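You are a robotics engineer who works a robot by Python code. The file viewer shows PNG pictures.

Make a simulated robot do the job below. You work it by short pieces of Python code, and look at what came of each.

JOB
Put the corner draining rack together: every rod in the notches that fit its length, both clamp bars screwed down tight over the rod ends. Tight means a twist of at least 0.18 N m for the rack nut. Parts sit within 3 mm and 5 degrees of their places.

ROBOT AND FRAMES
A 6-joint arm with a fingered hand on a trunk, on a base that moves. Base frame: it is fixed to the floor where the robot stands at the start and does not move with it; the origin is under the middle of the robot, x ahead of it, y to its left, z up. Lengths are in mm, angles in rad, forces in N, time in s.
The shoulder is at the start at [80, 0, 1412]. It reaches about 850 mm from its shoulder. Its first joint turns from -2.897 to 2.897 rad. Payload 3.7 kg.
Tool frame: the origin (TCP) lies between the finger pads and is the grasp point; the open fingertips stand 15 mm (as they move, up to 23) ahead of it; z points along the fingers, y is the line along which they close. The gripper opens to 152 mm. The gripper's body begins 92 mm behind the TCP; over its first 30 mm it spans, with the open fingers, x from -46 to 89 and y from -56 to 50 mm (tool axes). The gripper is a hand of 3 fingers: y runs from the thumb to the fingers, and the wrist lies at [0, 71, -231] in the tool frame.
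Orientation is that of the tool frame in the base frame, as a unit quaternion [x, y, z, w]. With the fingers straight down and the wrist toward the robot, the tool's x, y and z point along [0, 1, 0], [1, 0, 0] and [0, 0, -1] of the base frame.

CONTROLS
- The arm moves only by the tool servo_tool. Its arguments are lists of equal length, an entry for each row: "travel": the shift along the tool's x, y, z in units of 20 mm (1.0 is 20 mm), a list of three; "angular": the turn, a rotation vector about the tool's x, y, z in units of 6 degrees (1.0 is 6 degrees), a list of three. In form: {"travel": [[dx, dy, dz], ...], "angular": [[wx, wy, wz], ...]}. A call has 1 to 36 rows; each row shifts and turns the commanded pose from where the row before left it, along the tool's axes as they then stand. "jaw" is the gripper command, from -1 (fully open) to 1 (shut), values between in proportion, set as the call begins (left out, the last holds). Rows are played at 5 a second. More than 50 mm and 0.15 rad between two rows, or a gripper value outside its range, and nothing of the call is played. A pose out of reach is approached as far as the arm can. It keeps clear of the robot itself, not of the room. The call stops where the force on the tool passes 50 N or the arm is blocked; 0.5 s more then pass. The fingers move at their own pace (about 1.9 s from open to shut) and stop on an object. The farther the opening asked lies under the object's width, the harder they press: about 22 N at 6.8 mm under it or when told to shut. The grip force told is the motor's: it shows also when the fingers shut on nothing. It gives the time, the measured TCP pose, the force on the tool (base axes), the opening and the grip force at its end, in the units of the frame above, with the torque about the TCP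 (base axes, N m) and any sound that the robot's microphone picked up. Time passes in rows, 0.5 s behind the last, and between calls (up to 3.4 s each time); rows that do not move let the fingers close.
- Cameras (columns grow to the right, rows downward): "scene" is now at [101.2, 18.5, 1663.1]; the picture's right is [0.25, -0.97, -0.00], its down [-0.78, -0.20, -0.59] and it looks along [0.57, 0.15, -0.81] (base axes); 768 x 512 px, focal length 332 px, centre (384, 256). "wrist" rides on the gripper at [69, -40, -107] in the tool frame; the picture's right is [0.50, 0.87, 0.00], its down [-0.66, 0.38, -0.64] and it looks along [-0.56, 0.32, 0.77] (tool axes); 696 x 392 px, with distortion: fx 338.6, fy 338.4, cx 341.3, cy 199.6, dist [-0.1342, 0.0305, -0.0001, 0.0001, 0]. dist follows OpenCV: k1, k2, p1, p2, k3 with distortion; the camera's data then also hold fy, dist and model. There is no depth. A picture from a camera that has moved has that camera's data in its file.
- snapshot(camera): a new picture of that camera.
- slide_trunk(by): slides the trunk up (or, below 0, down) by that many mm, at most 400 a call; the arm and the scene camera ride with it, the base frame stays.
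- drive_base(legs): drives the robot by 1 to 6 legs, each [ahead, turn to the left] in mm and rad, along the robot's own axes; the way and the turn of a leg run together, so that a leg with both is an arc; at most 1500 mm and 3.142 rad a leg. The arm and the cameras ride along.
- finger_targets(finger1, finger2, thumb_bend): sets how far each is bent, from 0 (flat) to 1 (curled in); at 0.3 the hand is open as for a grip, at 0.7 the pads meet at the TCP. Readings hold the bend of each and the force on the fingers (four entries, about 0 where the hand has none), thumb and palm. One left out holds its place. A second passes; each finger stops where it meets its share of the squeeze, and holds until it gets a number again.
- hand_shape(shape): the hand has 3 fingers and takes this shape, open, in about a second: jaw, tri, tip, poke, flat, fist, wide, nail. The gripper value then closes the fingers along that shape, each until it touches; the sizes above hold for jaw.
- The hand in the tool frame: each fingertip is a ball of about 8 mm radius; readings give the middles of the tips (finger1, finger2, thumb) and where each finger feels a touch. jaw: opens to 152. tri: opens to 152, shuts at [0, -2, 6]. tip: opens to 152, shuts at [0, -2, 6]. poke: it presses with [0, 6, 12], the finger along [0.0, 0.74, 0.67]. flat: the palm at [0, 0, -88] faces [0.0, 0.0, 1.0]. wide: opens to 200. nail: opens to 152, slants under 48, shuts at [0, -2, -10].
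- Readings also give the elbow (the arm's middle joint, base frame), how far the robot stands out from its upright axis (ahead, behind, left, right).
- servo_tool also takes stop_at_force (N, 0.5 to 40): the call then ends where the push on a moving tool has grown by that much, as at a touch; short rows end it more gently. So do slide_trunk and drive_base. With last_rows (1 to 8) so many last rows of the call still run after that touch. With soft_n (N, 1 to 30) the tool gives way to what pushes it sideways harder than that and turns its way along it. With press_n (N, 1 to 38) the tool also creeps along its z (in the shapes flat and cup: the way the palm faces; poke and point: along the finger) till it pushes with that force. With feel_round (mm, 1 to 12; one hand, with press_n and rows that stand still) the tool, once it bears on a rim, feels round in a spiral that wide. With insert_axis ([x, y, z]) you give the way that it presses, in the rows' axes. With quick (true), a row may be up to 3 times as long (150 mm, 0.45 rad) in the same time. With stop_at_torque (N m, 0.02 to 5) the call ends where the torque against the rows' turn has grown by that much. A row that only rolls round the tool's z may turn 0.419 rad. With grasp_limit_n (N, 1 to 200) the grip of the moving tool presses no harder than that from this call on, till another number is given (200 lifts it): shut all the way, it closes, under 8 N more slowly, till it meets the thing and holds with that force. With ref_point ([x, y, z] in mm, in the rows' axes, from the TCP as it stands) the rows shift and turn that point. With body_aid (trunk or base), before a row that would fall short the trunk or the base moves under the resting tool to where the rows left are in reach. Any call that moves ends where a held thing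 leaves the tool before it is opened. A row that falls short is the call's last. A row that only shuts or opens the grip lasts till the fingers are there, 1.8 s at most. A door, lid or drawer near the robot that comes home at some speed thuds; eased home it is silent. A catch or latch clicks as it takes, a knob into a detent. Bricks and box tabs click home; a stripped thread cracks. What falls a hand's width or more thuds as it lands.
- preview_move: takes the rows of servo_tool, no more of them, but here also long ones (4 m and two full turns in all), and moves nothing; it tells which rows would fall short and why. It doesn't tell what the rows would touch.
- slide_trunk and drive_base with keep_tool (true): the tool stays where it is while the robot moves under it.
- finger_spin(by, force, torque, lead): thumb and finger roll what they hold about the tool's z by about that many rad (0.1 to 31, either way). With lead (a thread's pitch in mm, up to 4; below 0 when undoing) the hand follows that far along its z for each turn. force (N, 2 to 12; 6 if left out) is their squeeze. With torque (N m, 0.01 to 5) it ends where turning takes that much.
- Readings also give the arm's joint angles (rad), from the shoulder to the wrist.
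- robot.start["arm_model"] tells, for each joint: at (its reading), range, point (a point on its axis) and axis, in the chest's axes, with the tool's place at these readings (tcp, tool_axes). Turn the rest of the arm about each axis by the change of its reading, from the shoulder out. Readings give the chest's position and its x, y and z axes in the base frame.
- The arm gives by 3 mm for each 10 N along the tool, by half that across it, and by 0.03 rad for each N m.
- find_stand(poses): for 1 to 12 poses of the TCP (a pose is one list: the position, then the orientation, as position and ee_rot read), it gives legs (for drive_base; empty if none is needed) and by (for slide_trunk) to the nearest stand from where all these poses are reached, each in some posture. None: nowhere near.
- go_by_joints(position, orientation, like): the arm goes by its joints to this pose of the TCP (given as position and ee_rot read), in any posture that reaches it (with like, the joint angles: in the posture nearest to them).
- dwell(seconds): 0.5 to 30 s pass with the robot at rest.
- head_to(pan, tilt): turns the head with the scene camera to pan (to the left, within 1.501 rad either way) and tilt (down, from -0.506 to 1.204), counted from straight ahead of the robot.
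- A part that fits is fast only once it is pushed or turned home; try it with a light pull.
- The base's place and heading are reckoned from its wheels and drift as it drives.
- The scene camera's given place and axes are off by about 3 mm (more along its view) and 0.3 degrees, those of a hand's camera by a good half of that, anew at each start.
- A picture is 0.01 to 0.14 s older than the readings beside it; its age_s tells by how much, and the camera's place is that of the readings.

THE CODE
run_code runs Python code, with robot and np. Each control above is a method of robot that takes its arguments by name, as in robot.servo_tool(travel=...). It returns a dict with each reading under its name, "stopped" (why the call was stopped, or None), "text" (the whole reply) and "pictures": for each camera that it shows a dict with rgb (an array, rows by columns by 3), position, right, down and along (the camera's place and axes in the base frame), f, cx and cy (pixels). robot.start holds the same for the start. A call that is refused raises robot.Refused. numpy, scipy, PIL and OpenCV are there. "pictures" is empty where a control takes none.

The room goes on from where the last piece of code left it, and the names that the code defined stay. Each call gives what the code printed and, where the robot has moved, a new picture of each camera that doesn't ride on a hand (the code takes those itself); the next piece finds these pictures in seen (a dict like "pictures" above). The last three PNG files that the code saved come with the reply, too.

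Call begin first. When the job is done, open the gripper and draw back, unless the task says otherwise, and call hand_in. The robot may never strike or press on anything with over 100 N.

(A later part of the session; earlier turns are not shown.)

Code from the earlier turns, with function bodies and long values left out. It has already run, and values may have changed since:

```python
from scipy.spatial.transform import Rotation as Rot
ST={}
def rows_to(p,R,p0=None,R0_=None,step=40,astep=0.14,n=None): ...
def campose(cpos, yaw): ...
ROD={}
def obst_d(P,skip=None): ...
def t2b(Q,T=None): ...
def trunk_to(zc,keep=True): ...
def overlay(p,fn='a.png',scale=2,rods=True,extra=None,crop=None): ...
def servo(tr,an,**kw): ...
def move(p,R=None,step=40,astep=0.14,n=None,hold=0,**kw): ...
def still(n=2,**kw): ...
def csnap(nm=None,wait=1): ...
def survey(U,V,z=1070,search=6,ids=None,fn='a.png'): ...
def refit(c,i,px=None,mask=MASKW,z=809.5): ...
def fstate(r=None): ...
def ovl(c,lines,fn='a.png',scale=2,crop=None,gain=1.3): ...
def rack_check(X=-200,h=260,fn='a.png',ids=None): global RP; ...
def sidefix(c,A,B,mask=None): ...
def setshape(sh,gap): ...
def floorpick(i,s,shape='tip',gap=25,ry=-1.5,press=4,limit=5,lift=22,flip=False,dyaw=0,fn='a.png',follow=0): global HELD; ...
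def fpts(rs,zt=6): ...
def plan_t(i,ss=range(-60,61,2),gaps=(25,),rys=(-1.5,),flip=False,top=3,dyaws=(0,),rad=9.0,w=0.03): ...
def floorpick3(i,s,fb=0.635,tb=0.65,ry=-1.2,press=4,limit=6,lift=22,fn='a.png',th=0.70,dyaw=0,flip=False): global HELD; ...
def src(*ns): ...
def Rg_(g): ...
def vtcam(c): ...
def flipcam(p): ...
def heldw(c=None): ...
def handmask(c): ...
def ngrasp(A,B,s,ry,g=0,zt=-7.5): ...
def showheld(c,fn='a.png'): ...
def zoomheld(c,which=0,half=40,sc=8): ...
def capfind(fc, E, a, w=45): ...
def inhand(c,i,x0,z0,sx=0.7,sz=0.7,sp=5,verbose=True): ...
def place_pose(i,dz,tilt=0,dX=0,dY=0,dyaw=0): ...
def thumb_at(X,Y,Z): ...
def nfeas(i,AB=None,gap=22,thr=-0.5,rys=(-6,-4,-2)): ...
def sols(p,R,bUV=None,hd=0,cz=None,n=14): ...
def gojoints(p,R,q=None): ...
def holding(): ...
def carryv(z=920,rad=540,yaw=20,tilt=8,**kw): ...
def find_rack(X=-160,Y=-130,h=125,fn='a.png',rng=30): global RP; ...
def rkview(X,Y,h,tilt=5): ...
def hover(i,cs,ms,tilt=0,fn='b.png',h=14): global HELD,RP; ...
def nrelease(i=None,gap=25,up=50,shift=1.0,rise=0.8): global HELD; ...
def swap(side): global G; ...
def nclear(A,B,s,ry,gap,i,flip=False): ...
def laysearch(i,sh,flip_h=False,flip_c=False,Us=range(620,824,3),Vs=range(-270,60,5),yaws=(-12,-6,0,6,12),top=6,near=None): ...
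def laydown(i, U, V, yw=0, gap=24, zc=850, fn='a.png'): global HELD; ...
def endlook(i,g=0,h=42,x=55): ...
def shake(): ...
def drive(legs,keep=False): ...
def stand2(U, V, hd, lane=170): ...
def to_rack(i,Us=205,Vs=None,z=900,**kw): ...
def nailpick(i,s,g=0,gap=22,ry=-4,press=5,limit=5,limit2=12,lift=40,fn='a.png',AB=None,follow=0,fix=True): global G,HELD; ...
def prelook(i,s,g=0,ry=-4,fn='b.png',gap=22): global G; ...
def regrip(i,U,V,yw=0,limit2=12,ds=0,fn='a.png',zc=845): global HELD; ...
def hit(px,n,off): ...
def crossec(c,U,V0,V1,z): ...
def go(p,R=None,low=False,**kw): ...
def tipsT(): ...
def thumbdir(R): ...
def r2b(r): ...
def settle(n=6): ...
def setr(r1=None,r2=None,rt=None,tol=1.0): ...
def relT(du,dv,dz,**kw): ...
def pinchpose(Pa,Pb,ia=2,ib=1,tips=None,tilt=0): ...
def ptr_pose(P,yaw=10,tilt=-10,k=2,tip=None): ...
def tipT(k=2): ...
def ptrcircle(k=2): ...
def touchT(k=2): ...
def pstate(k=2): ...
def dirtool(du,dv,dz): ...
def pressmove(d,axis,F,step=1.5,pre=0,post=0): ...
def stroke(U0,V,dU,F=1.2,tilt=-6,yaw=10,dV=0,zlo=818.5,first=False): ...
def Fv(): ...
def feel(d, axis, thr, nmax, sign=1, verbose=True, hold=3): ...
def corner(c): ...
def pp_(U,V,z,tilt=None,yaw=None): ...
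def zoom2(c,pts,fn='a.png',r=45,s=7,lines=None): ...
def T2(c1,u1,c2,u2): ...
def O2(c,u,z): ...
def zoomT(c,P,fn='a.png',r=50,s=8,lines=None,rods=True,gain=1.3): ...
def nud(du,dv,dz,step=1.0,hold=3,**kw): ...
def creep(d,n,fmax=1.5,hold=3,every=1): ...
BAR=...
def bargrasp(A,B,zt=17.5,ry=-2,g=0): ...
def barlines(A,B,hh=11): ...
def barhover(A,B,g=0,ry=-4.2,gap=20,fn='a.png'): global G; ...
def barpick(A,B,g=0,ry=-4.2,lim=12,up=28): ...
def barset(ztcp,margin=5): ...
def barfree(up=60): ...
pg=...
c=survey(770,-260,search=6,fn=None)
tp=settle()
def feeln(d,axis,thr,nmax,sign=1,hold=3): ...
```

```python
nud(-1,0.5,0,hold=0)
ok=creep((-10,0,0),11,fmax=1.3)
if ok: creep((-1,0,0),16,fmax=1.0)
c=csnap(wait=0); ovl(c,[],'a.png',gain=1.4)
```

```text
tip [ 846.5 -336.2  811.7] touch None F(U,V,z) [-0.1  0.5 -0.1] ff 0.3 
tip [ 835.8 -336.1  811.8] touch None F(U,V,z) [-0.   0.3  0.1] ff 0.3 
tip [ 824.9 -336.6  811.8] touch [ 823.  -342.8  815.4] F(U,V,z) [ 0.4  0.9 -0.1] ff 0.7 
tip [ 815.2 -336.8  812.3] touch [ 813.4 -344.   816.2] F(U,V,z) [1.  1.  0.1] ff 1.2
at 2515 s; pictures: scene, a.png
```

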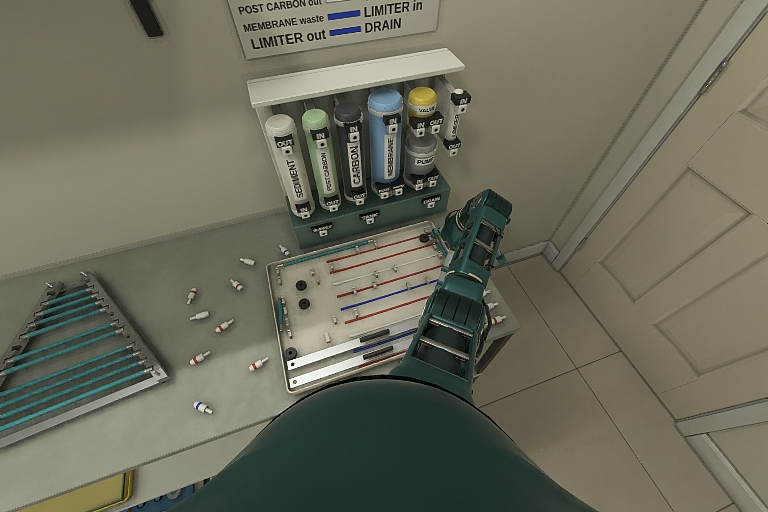

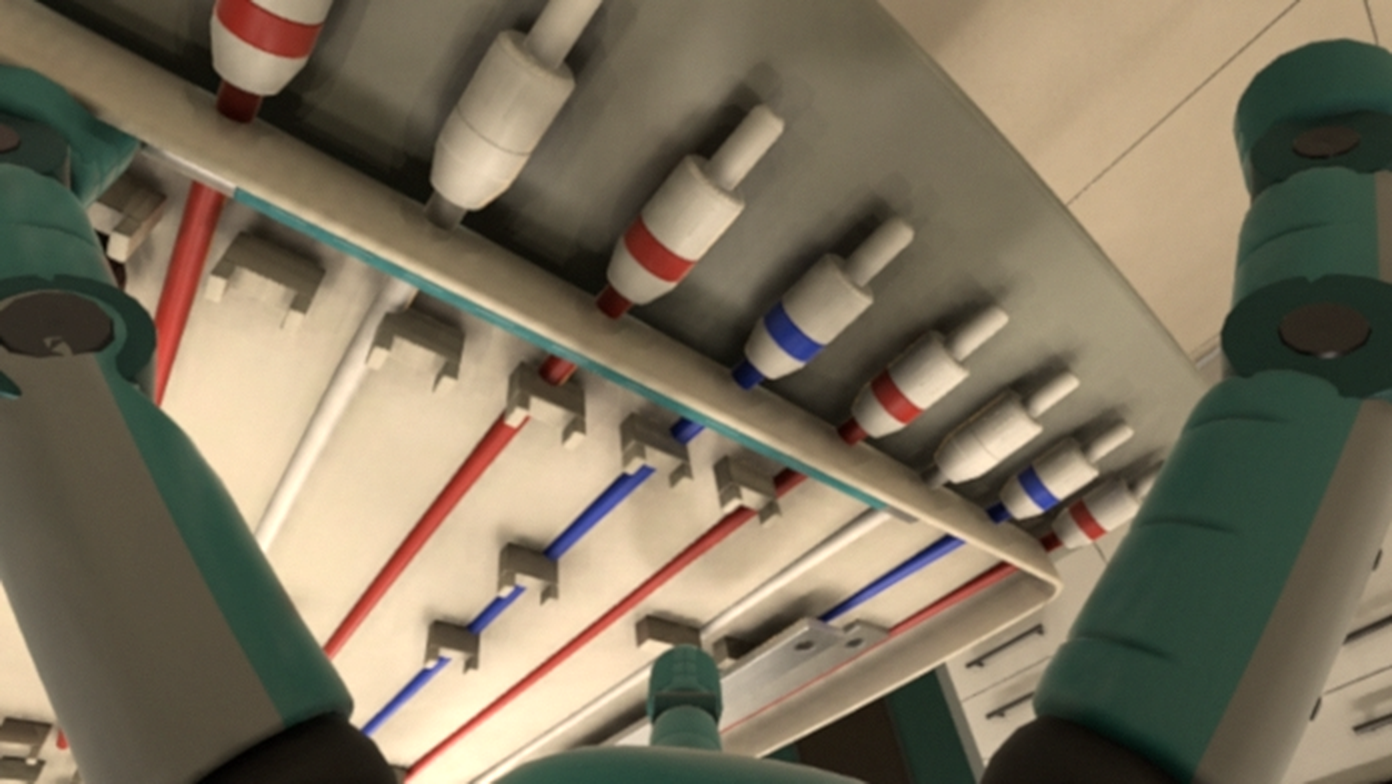

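```python
nud(0,2.0,0,hold=3); pstate()
ok=creep((-10,0.25,0),7,fmax=1.3)
if ok: creep((-1,0,0),16,fmax=1.0)
c=csnap(wait=0); ovl(c,[],'a.png',gain=1.4)
```

```text
tip [ 815.3 -335.3  813. ] touch None F(U,V,z) [-0.1  0.  -0.1] ff 0.2 
tip [ 805.1 -334.5  812.7] touch None F(U,V,z) [0.1 0.2 0.2] ff 0.0 
tip [ 795.4 -333.4  812.7] touch None F(U,V,z) [ 0.3 -0.4  0.1] ff 0.2 
tip [ 784.8 -333.   813.9] touch [ 779.8 -336.5  810.3] F(U,V,z) [ 0.3  0.2 -0.1] ff 0.4 
tip [ 774.4 -332.3  814.4] touch [ 772.7 -328.2  813.8] F(U,V,z) [ 0.7 -0.8  0.3] ff 1.0 
tip [ 764.7 -332.2  814.2] touch [ 758.6 -335.4  811.2] F(U,V,z) [ 0.2 -0.   0.1] ff 0.4 
tip [ 754.4 -332.   815.4] touch [ 753.3 -329.4  813.4] F(U,V,z) [ 0.1 -0.3  0.6] ff 1.4 
tip [ 744.6 -331.5  815.5] touch [ 743.  -327.8  815.8] F(U,V,z) [ 0.5 -1.3  0.5] ff 2.1
at 2537 s; pictures: scene, a.png
```

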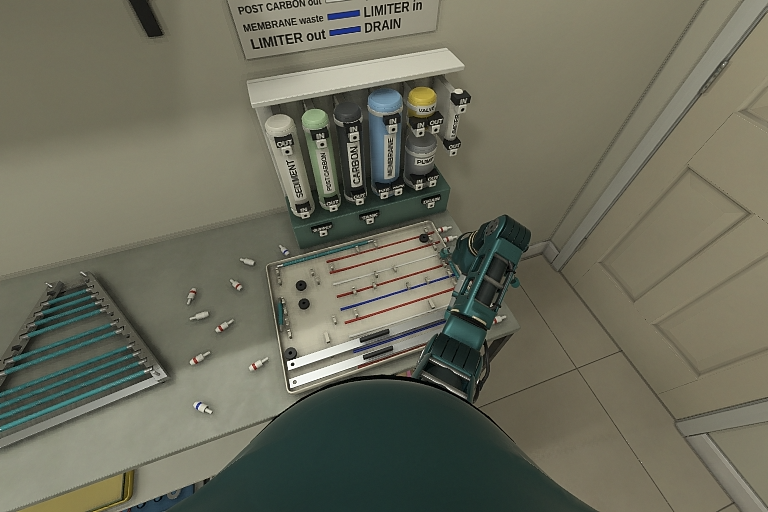

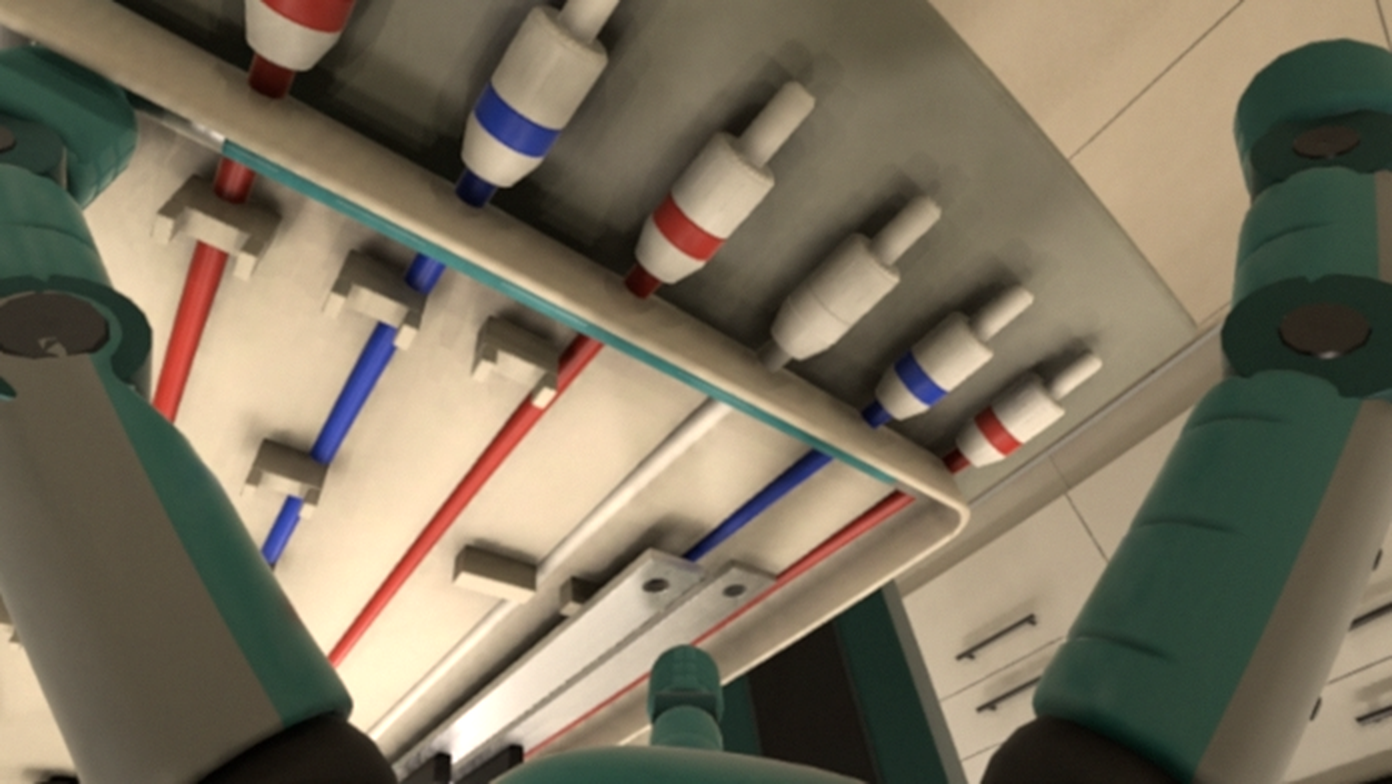

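```python
def tipto(U=None,V=None,z=None,k=2,step=1.0,hold=3,**kw):
    t=tipsT()[k]; d=[0 if a is None else a-b for a,b in zip((U,V,z),t)]
    return nud(*d,step=step,hold=hold,**kw)
nud(1.5,-3.5,0,hold=2); pstate(); tipto(None,-335.5,811.7); pstate()
print(Rot.from_matrix(pp_(0,0,0)[1].T@ST['R']).as_rotvec().round(3))
for k in range(20):
    t=tipsT()[2]; nud(-1,0.4*(-335.5-t[1]),0.4*(811.4-t[2]),step=1.5); pstate()
    if Fv()[0]>0.9: break
```

```text
tip [ 745.3 -334.3  815.6] touch [ 740.  -337.6  811.1] F(U,V,z) [0.2 0.6 0.3] ff 0.6 
tip [ 746.8 -335.1  812.4] touch None F(U,V,z) [-0.1 -0.2  0.2] ff 0.0 
[ 0.001  0.001 -0.   ]
tip [ 746.1 -335.5  812.1] touch [ 743.7 -335.4  805.4] F(U,V,z) [ 0.4 -0.   0.4] ff 0.6 
tip [ 743.5 -335.2  811. ] touch [ 741.  -335.9  805.7] F(U,V,z) [ 0.2 -0.1  0.6] ff 0.5 
tip [ 742.5 -334.8  811. ] touch [ 741.8 -334.9  802.8] F(U,V,z) [ 0.3 -0.   0.3] ff 0.5 
tip [ 741.3 -335.2  811.3] touch [ 738.7 -336.   806. ] F(U,V,z) [0.5 0.2 0.3] ff 0.4 
tip [ 740.2 -335.3  811.2] touch [ 737.7 -335.7  806.2] F(U,V,z) [ 0.5 -0.4  0.1] ff 0.3 
tip [ 738.8 -335.3  810.9] touch [ 735.  -336.6  808.1] F(U,V,z) [ 0.6 -0.   0.2] ff 0.5 
tip [ 738.8 -335.4  811.1] touch [ 733.4 -336.6  809. ] F(U,V,z) [0.6 0.  0. ] ff 0.7 
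tip [ 737.5 -335.9  812. ] touch [ 731.9 -336.6  810. ] F(U,V,z) [ 1.8  0.6 -0.1] ff 1.7
at 2547 s; pictures: scene
```

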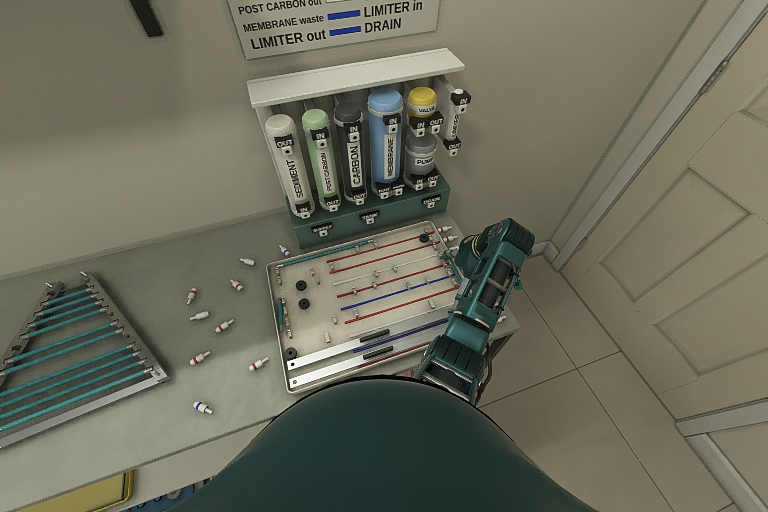

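```python
nud(1.5,0,0,hold=1); tipto(None,-336.2,811.0); pstate()
def axstep(d,piv,F=1.9,kf=0.5):
    # one step d (tray axes) of the fingertip, keeping the push toward the pivot near F
    t=tipsT()[2]; a=np.array(piv,float)-t; a/=np.linalg.norm(a); f=-Fv()@a
    d=np.array(d,float); d=d-a*(d@a); d=d+a*(np.clip(kf*(F-f),-0.6,0.6)+d@d/400)
    nud(*d,step=3,hold=3); t=tipsT()[2]; tc=touchT()
    print('tip',t.round(1),'r',np.linalg.norm(t-piv).round(1),'rel',None if tc is None else (tc-t).round(1),'F',Fv().round(1))
    return -Fv()@a
PIV=np.array([534.,-337,808.4])
for k in range(5):
    if axstep((0,0,0),PIV)>1.7: break
for k in range(7): axstep((0,0,1.0),PIV)
c=csnap(wait=0); ovl(c,[],'a.png',gain=1.4)
```

```text
tip [ 738.3 -335.6  812.9] touch [ 730.5 -336.9  811.4] F(U,V,z) [ 0.7  0.2 -0.4] ff 0.4 
tip [ 737.9 -335.7  813. ] r 203.9 rel None F [0.5 0.3 0.7]
tip [ 737.3 -335.6  813.1] r 203.4 rel [-6.4 -0.7 -1.7] F [ 0.8 -0.1  0. ]
tip [ 737.  -335.6  813.1] r 203.1 rel [-7.2 -1.1 -1.3] F [0.7 0.2 0. ]
tip [ 738.6 -336.   813.9] r 204.7 rel [-7.7 -0.6 -2. ] F [1.1 0.5 0.2]
tip [ 738.5 -335.2  812.2] r 204.6 rel [-7.3 -1.4 -0.4] F [1.7 0.3 0.1]
tip [ 738.3 -334.7  812.9] r 204.4 rel [-6.7 -2.1 -1.4] F [ 2.8  0.5 -0.2]
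tip [ 737.8 -335.1  814.3] r 203.9 rel [-7.6 -1.6 -2. ] F [ 3.1 -0.1 -0.2]
tip [ 738.3 -335.2  814.9] r 204.4 rel [-7.  -0.2 -1.9] F [ 2.5  0.4 -0.4]
tip [ 738.3 -334.8  815.6] r 204.4 rel [-6.4  0.1 -2.2] F [ 2.3  0.4 -0.4]
tip [ 738.3 -334.8  816.9] r 204.5 rel None F [ 0.3 -0.   0.1]
tip [ 738.1 -334.9  816.6] r 204.2 rel None F [ 0.1 -0.2 -0. ]
tip [ 737.2 -334.6  817.3] r 203.4 rel None F [ 0.1 -0.2 -0. ]
at 2560 s; pictures: scene, a.png
```

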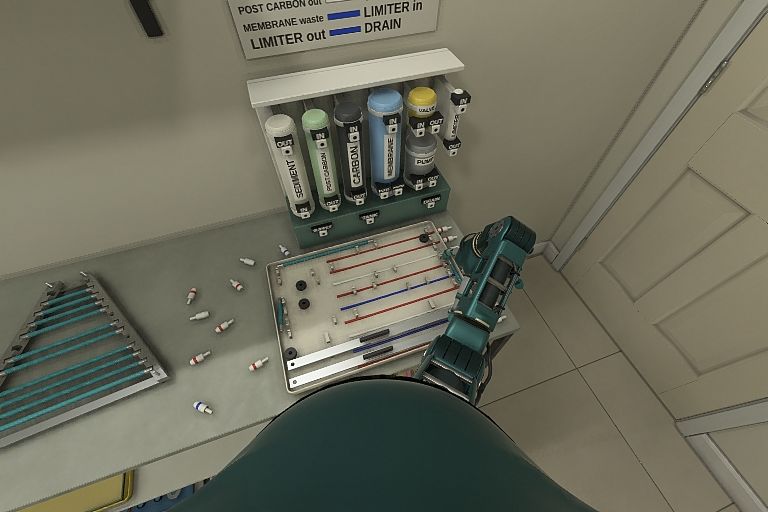

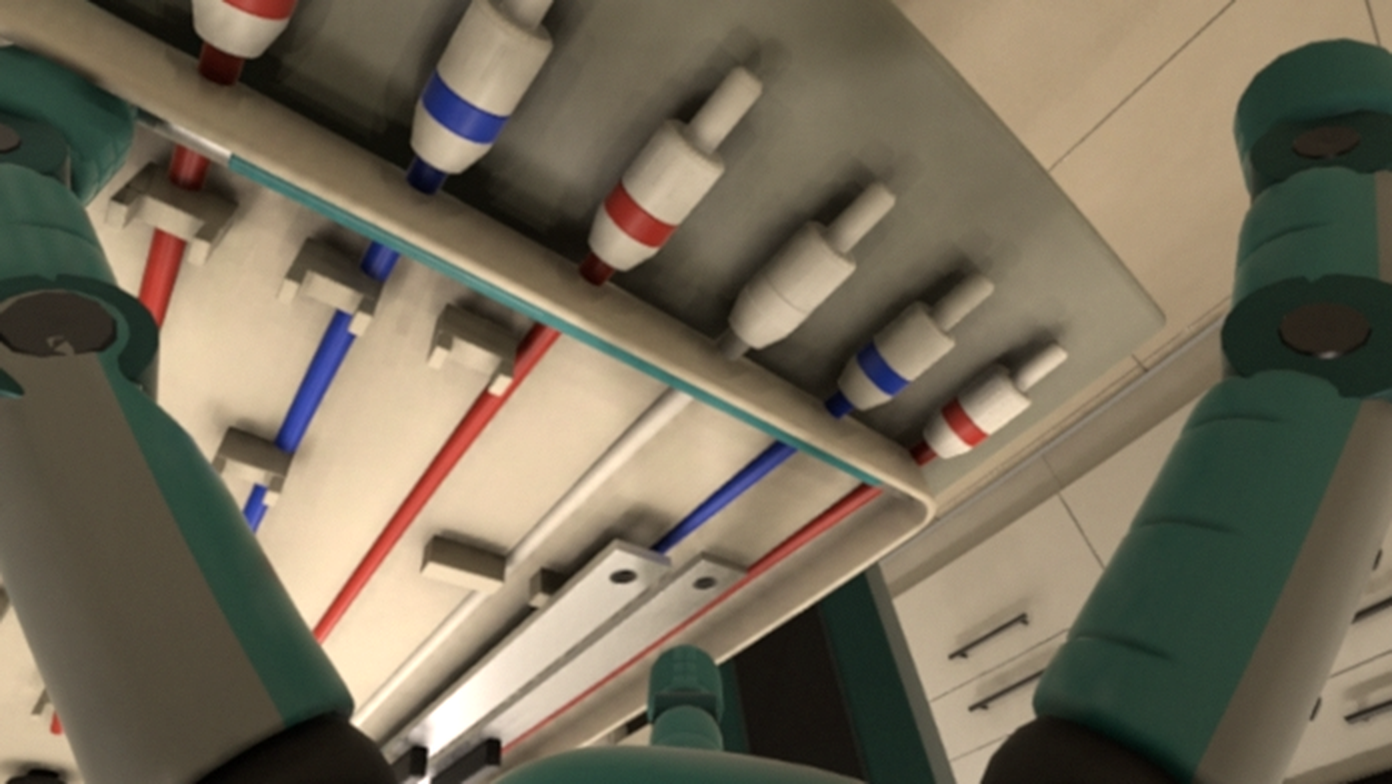

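```python
nud(3,0,0,hold=1); tipto(None,-336.3,813); feeln((0,0,-0.6),2,0.6,10); nud(0,0,0.5,hold=3); pstate()
pressmove((0,0,0.001),(-1,0,0),2.4,pre=12); pstate()
def arcrows(path,piv):
    # rows along given tray-frame increments, corrected to keep the distance to the pivot
    t=tipsT()[2].copy(); r0=np.linalg.norm(t-piv); tr=[]
    for d in path:
        u=t+np.array(d,float)-piv; u=piv+u/np.linalg.norm(u)*r0; tr.append((dirtool(*(u-t))/20).tolist()); t=u
    return tr,t
def axmove(path,piv,F=2.4,post=2):
    t0=tipsT()[2]; tr,t1=arcrows(path,piv); a=piv-(t0+t1)/2; ax=dirtool(*(a/np.linalg.norm(a))); tr+=[[0,0,0]]*post
    servo(tr,[[0,0,0]]*len(tr),press_n=F,insert_axis=ax.tolist()); t=tipsT()[2]; tc=touchT()
    print('tip',t.round(1),'r',np.linalg.norm(t-piv).round(1),'rel',None if tc is None else (tc-t).round(1),'F',Fv().round(1),ST['r']['stopped'] or '')
    return tc is not None
axmove([(0,0,0.8)]*14,PIV)
c=csnap(wait=0); ovl(c,[],'a.png',gain=1.4)
```

```text
tip [ 739.1 -336.4  810.3] touch [ 740.3 -336.8  806.5] F(U,V,z) [0.1 0.4 1. ] ff 1.2 
tip [ 740.7 -335.7  810.8] touch [ 739.7 -339.4  809.5] F(U,V,z) [0.1 1.  0.4] ff 1.6 
tip [ 736.3 -336.2  811.1] touch [ 732.5 -339.6  812.7] F(U,V,z) [1.7 1.4 0.6] ff 4.2 
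tip [ 736.4 -337.   820.9] r 202.8 rel [-4.2 -2.9  0.1] F [ 1.9  0.7 -0. ]
at 2578 s; pictures: scene, a.png
```

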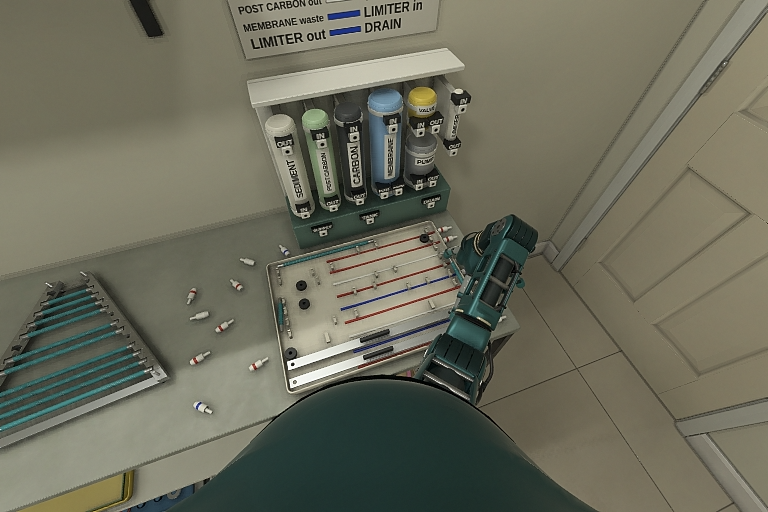

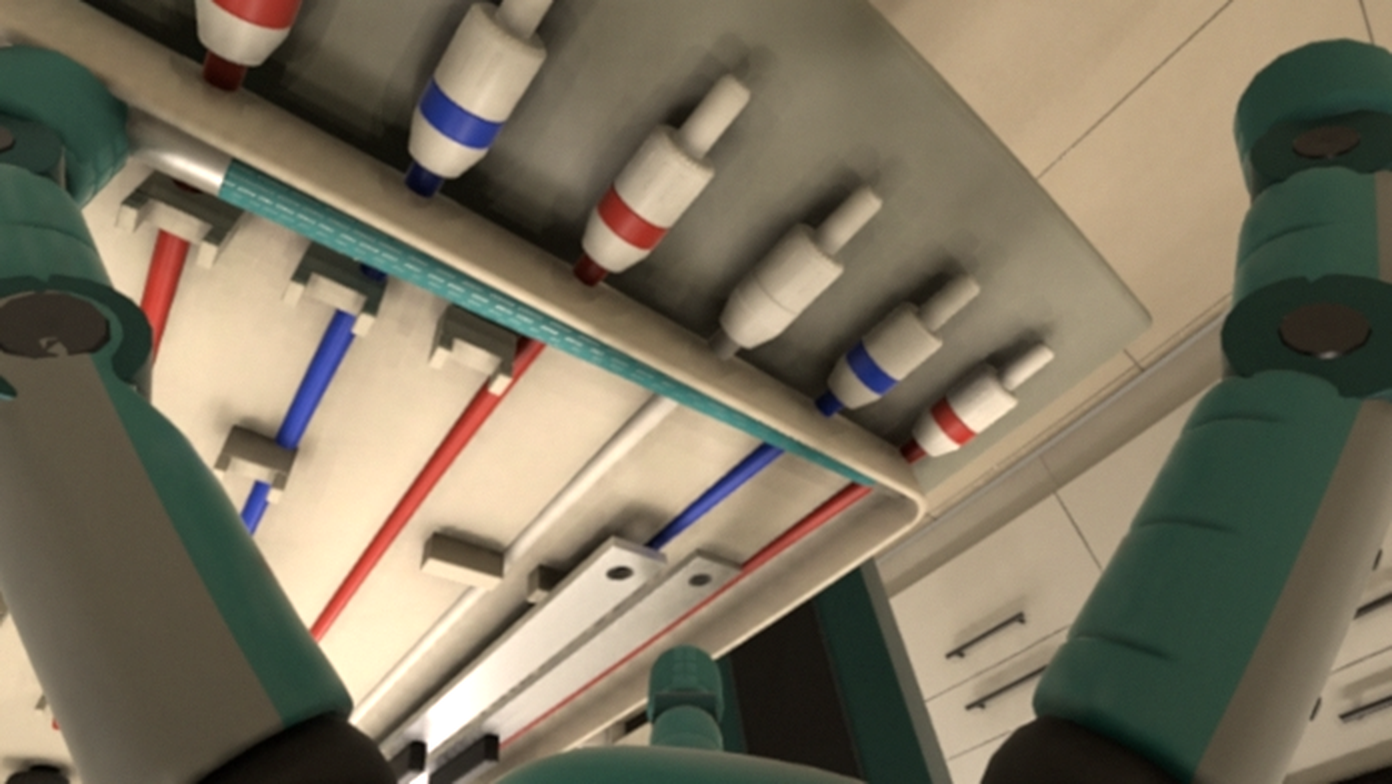

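```python
ok=axmove([(0,0.25,0.9)]*12,PIV)
if ok: ok=axmove([(0,0.2,1.0)]*13,PIV)
c=csnap(wait=0); ovl(c,[],'a.png',gain=1.4)
```

```text
tip [ 734.9 -335.1  831.5] r 202.2 rel [-5.8  1.8  0.3] F [2.4 0.1 0.2] 
tip [ 733.6 -332.4  846.4] r 203.2 rel [-7.1 -0.2 -1.3] F [ 2.5  0.1 -0.1]
at 2584 s; pictures: scene, a.png
```

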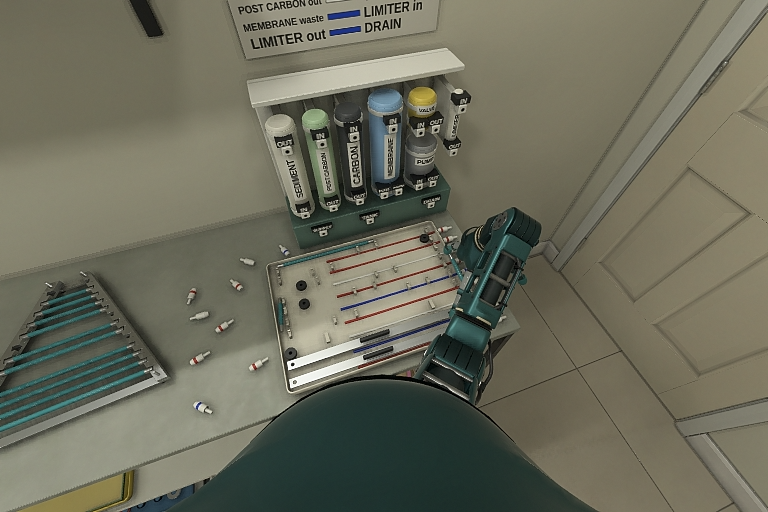

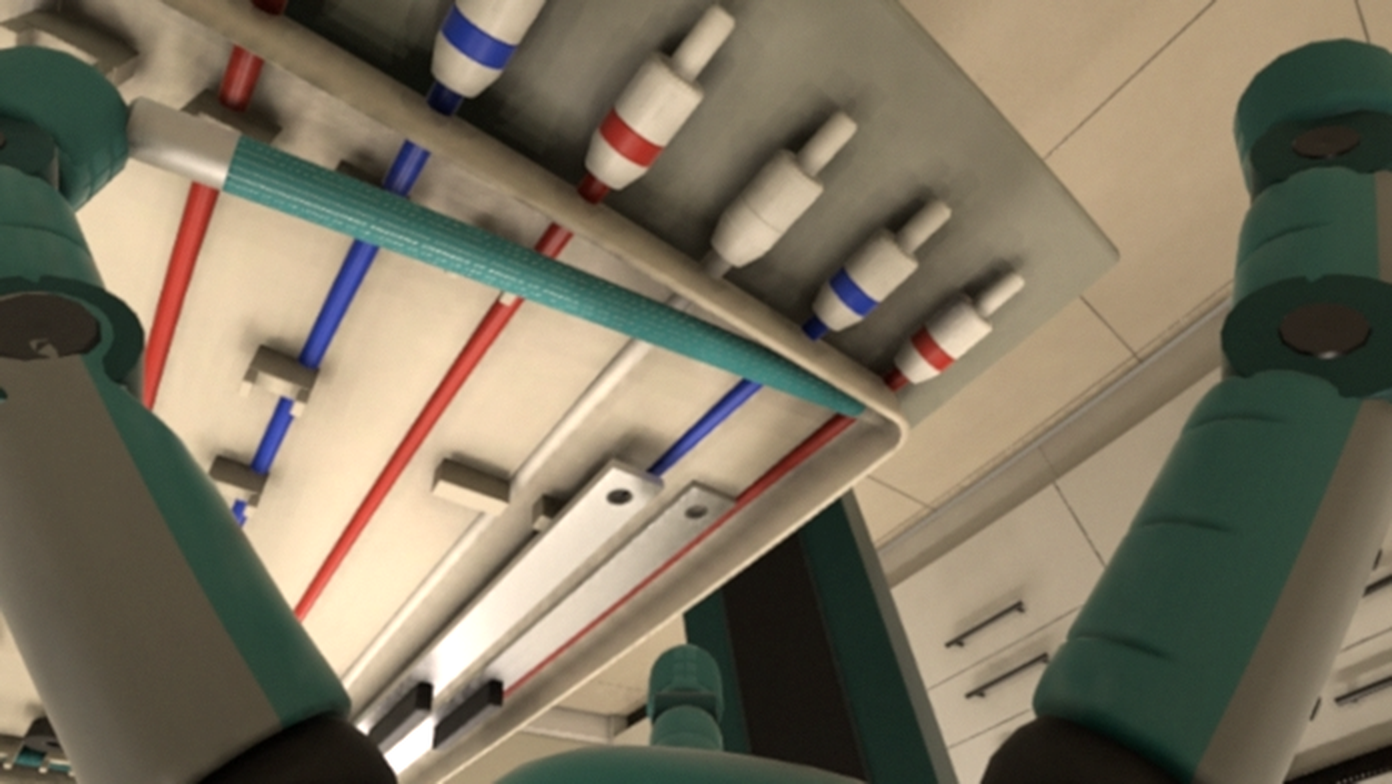

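```python
def axswing(deg,piv,turn=0.6,dz=0,F=2.4,n=24,post=2):
    t=tipsT()[2].copy(); r0=np.linalg.norm(t-piv); tip=np.array(ST['r']['fingertips'][2]); p,R=ST['p'].copy(),ST['R'].copy(); tr=[];an=[]
    a=piv-t; ax=dirtool(*(a/np.linalg.norm(a)))
    for k in range(n):
        u=Rot.from_rotvec([0,0,np.radians(deg/n)]).apply(t-piv)+[0,0,dz/n]; t=piv+u/np.linalg.norm(u)*r0
        R2=Rot.from_rotvec([0,0,np.radians(deg*turn/n)]).as_matrix()@R; p2=t2b(t)-R2@tip
        a_,b_=rows_to(p2,R2,p,R,n=1); tr+=a_; an+=b_; p,R=p2,R2
    servo(tr+[[0,0,0]]*post,an+[[0,0,0]]*post,press_n=F,insert_axis=ax.tolist()); t=tipsT()[2]; tc=touchT(); u=t-piv
    print('tip',t.round(1),'r',np.linalg.norm(u).round(1),'az',np.degrees(np.arctan2(u[1],u[0])).round(1),'rel',None if tc is None else (tc-t).round(1),'F',Fv().round(1),ST['r']['stopped'] or '')
    return tc is not None
ok=axswing(9,PIV)
if ok: ok=axswing(9.5,PIV)
c=csnap(wait=0); ovl(c,[],'a.png',gain=1.4); print(tipsT().round(1))
```

```text
tip [ 729.2 -299.8  845.8] r 202.2 az 10.8 rel [-5.  -1.3 -2. ] F [2.1 0.1 0.5] 
tip [ 721.8 -269.1  845.4] r 203.1 az 19.9 rel [-6.  -3.1 -0.6] F [2.3 0.8 0.2] 
[[ 600.5 -411.8  865.1]
 [ 537.6 -233.2  865.3]
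 [ 721.6 -268.6  845.4]]
at 2595 s; pictures: scene, a.png
```

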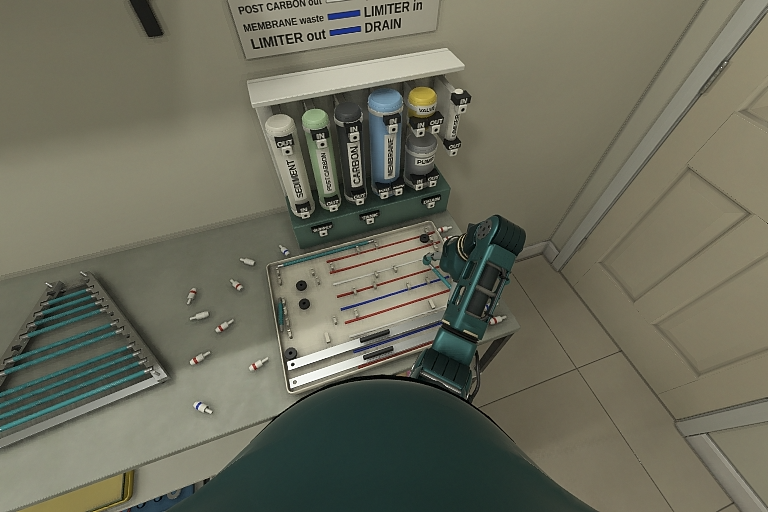

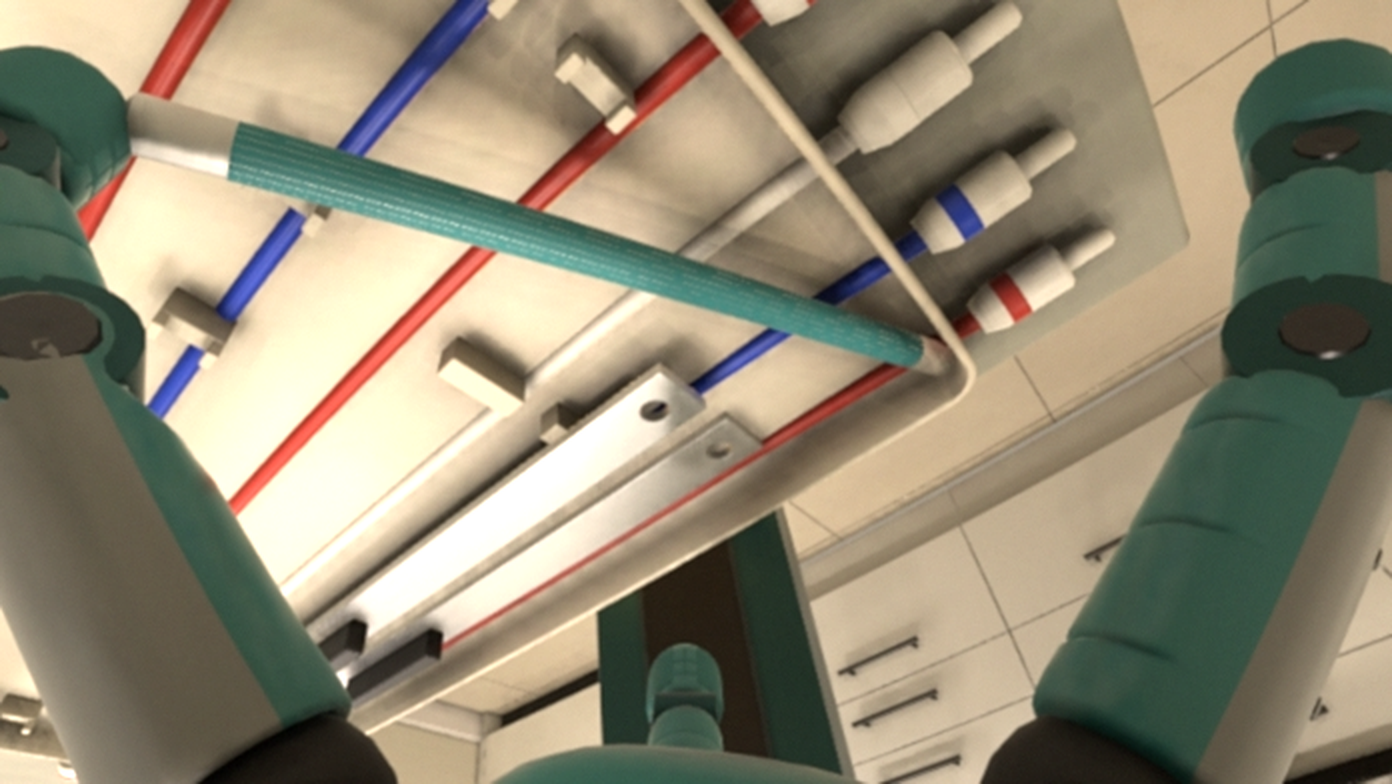

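```python
ok=axswing(1.2,PIV,turn=0,dz=-18,n=18)
if ok:
    dz=tipsT()[2][2]-812.5; ok=axswing(0,PIV,turn=0,dz=-dz,n=18)
pstate(); print(ST['r']['finger forces'])
nud(2.8,1.0,0,step=0.4,hold=3); pstate(); nud(4,1.5,5,hold=0); nud(0,0,70,step=10,hold=0)
c=survey(660,-250,search=8,fn=None)
ROD[5]=[np.array([534,-338,809.5]),np.array([534+196.5*np.cos(0.37),-338+196.5*np.sin(0.37),809.5])]
refit(c,5); overlay(c,'a.png')
```

```text
tip [ 722.  -264.9  828.2] r 202.3 az 21.0 rel [-5.6 -2.7 -2. ] F [ 1.9  0.7 -0.2] 
tip [ 723.2 -263.6  813.6] r 203.0 az 21.2 rel [-5.6 -2.1 -0.8] F [2.  0.3 0.6] 
tip [ 723.2 -263.6  813.6] touch [ 717.6 -265.7  812.8] F(U,V,z) [2.  0.3 0.6] ff 2.1 
[0.0, 0.1, 0.1, 0.0, 2.1, 0.1]
tip [ 725.  -263.5  812.3] touch [ 722.9 -264.8  807. ] F(U,V,z) [0.7 0.1 1. ] ff 1.0 
tray 11 / 11 [-2.140101e+02 -2.568420e+01  1.200000e-03 -1.027000e-01] res px 0.3
rod 5 [ 536.  -338.4  809.5] [ 718.9 -267.4  809.5] moved [ 2.  -0.4  0. ] [ 1.7 -0.5  0. ] L 196.2 49 1 1 9.4
at 2612 s; pictures: scene, a.png
```

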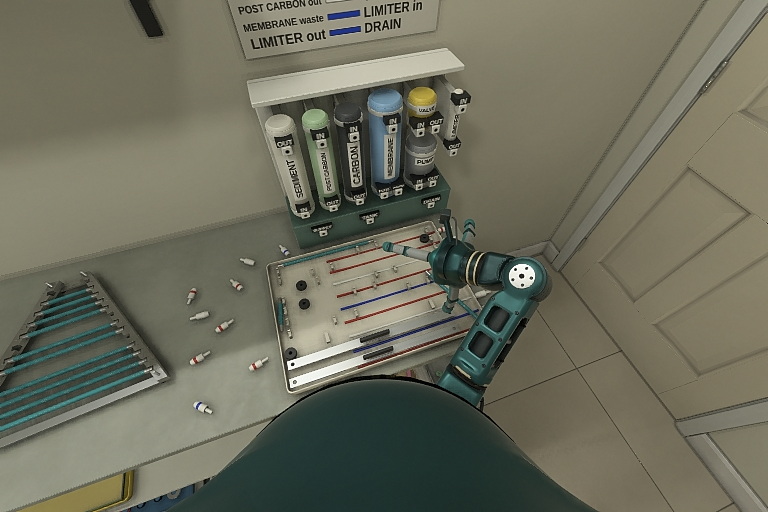

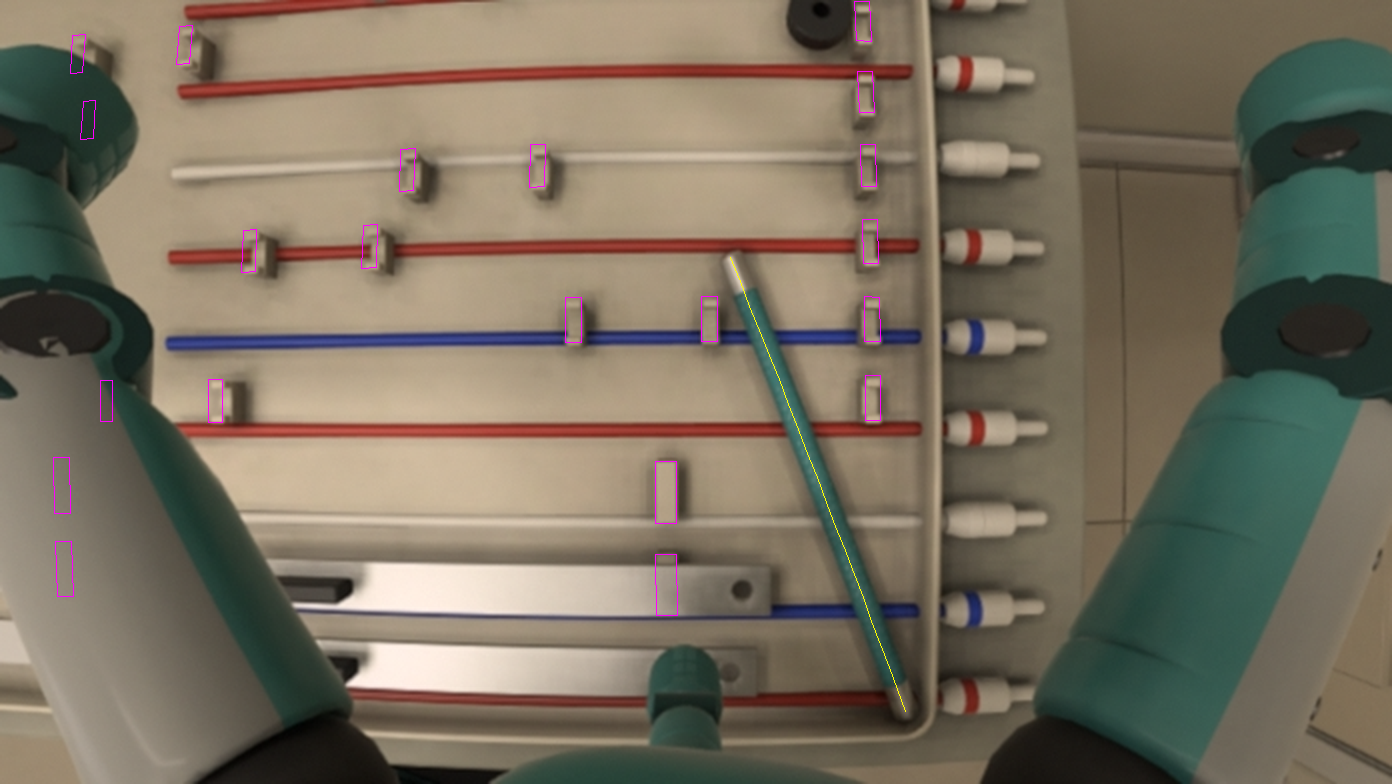

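```python
nfeas(5,thr=1.0)
A,B=[t2b(P) for P in ROD[5]]; p,R=ngrasp(A,B,27,-3,0); print(thumbdir(R),sols(p,R),sols(p+[0,0,80],R))
go(*campose(t2b([660,-250,1050]),7)); go(p+[0,0,130],R)
prelook(5,27,0,ry=-3)
```

```text
5 norm [(12, 1.5, -2), (16, 2.4, -2), (20, 3.5, -2), (24, 4.7, -2), (28, 4.3, -4), (32, 4.2, -4), (36, 3.6, -2), (40, 1.6, -2)]
5 flip []
111 [] []
Traceback (most recent call last):
  File "code241", line 3, in <module>
    go(*campose(t2b([660,-250,1050]),7)); go(p+[0,0,130],R)
                                          ~~^^^^^^^^^^^^^^^
  File "code144", line 8, in go
    return _go(p,R,**kw)
  File "code10", line 10, in go
    if w>1: raise RuntimeError('unreachable %s %s'%(w,q.round(2)))
            ^^^^^^^^^^^^^^^^^^^^^^^^^^^^^^^^^^^^^^^^^^^^^^^^^^^^^^
RuntimeError: unreachable 92.75530808101345 [ 0.4   1.3   0.    0.03  0.32 -2.01  0.55]
at 2613 s; pictures: scene
```

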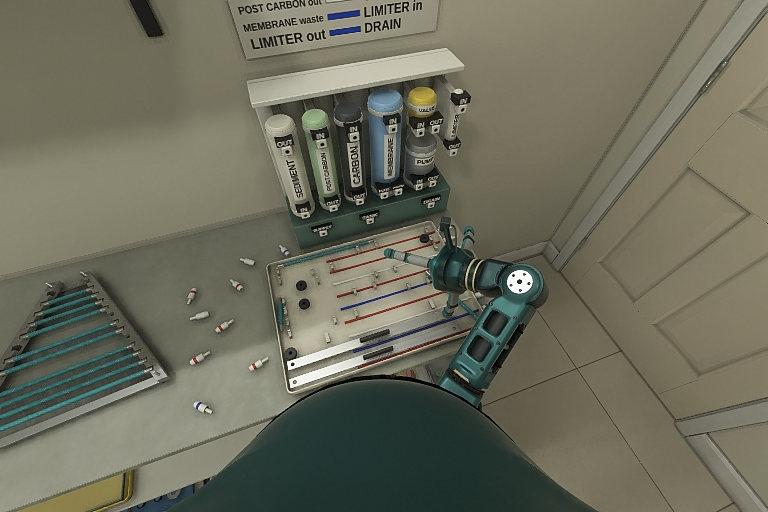

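```python
p,R=ngrasp(A,B,27,-3,-120); print(thumbdir(R),sols(p,R),sols(p+[0,0,80],R))
for (U,V,yw) in[(660,-168,0),(655,-170,0),(652,-172,0),(795,-143,3)]:
    a=np.array([np.sin(np.radians(yw)),-np.cos(np.radians(yw)),0]); C=np.array([U,V,809.5]); A_,B_=C-a*98.25,C+a*98.25
    P=A_+(B_-A_)*np.linspace(0,1,60)[:,None]
    print(U,V,'rod',(obst_d(P,5).min()-5).round(1),'lay',round(nclear(B_,A_,27,-6.5,24,5),1),'repick',round(nclear(A_,B_,0,-4,22,5),1), sols(*ngrasp(t2b(B_),t2b(A_),27,-6.5,-120)))
```

```text
-9 [([0.44, 0.35, 0.0, 1.55, 0.4, -1.32, 2.54], 0.46)] [([0.44, 0.43, 0.0, 1.75, 0.38, -1.58, 2.64], 0.36)]
660 -168 rod 0.7 lay 12.3 repick 23.0 [([0.2, 0.31, 0.0, 1.61, 0.73, -1.85, 1.79], 0.16)]
655 -170 rod 2.7 lay 8.4 repick 21.2 [([0.21, 0.3, 0.0, 1.63, 0.73, -1.86, 1.79], 0.15)]
652 -172 rod 5.1 lay 6.4 repick 18.9 [([0.22, 0.3, 0.0, 1.64, 0.74, -1.87, 1.78], 0.14)]
795 -143 rod 10.3 lay 8.4 repick 4.1 [([0.02, 0.69, 0.0, 0.95, 0.69, -1.55, 1.7], 0.45)]
at 2613 s; pictures: none, as the robot has not moved
```

```python
go(p+[0,0,130],R); trunk_to(1345)
a=np.array([0,-1.,0]); C=np.array([653,-172,809.5]); pl,Rl=ngrasp(t2b(C+a*98),t2b(C-a*98),27,-6.5,-120); print(sols(pl,Rl),sols(pl+[0,0,60],Rl),sols(p,R))
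prelook(5,27,-120,ry=-3.5)
```

```text
trunk None [-2.6, 25.4, 1343.7] [471.1, -239.9, 931.4]
[([0.22, 0.28, 0.0, 1.46, 0.71, -1.71, 1.65], 0.29)] [([0.22, 0.3, 0.0, 1.65, 0.74, -1.88, 1.8], 0.13)] [([0.44, 0.33, 0.0, 1.38, 0.42, -1.14, 2.46], 0.54)]
close fix 1 [0. 0. 0. 0.]
at 2624 s; pictures: scene, b.png
```

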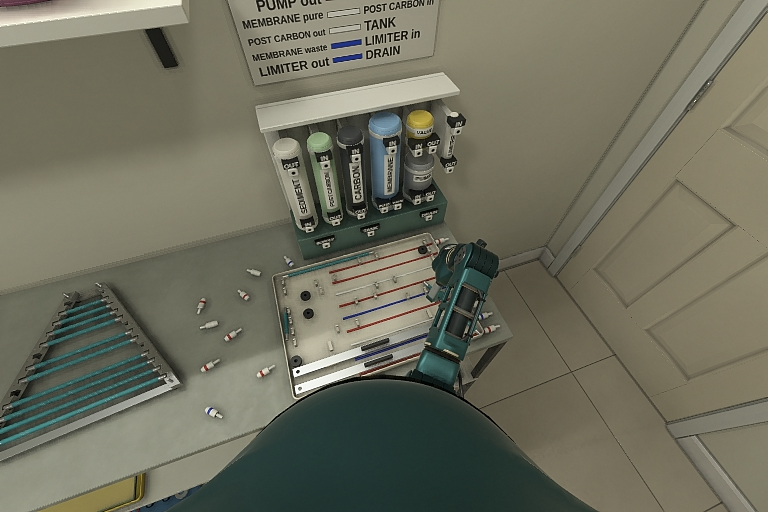

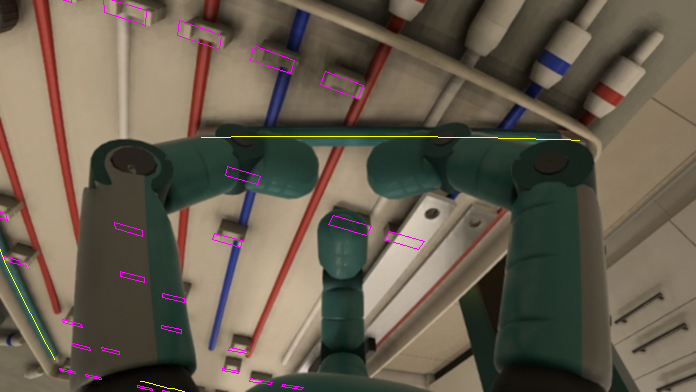

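```python
try:
    ok=nailpick(5,27,-120,ry=-3.5,fix=False,limit2=14); print(ok)
except Exception as e:
    import traceback; traceback.print_exc(); fstate(); ovl(csnap(),[],'a.png')
```

```text
z 802.1 F [-0.54, 0.28, 4.04] T [0.03, -0.01, 0.0] gap 21.8 ff 0.1 [1.2, 2.2, 0.0, 0.1, 1.5, 0.0] [[15.8, 9.5, -10.0], [-17.7, 9.8, -10.0], [-0.1, -18.9, -10.1]] [[15.9, 10.1, -2.8], [-16.8, 10.6, -1.9], [-0.4, -18.1, -2.0]]  []
z 802.1 F [0.64, -0.71, 5.22] T [0.03, 0.03, -0.05] gap 4.5 ff 5.0 [4.6, 6.5, 0.1, 0.0, 5.2, 0.1] [[6.1, 3.6, -10.2], [-15.5, 8.7, -10.0], [0.6, -8.6, -9.8]] [[2.9, 4.8, -8.6], [-11.0, 6.5, -6.8], [-3.2, -4.4, -9.0]]  []
z 801.5 F [0.83, -0.54, 3.74] T [0.02, 0.03, 0.0] gap 5.0 ff 14.5 [15.8, 13.8, 0.0, 0.0, 13.8, 0.0] [[6.3, 3.4, -10.5], [-14.7, 8.2, -11.6], [0.2, -7.6, -10.9]] [[1.9, 3.3, -8.5], [-9.9, 6.0, -8.7], [-0.9, -2.9, -9.8]]  []
z 839.6 F [0.35, 0.14, -0.41] T [0.02, -0.01, 0.0] gap 4.3 ff 14.0 [0.0, 12.9, 0.0, 0.0, 14.3, 0.0] [[6.1, 3.4, -10.9], [-14.7, 8.2, -11.6], [0.2, -7.6, -10.9]] [None, [-9.5, 5.5, -8.9], [0.6, -3.3, -8.9]]  []
inhand [-115.6   -1.2   39.7] [ 66.7  -7.2 -33.5] n 1 w 8.74 ends [] res 0.06 [-0.1 -0.   3.8 -0.5  0.7]
True
at 2637 s; pictures: scene, a.png
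```

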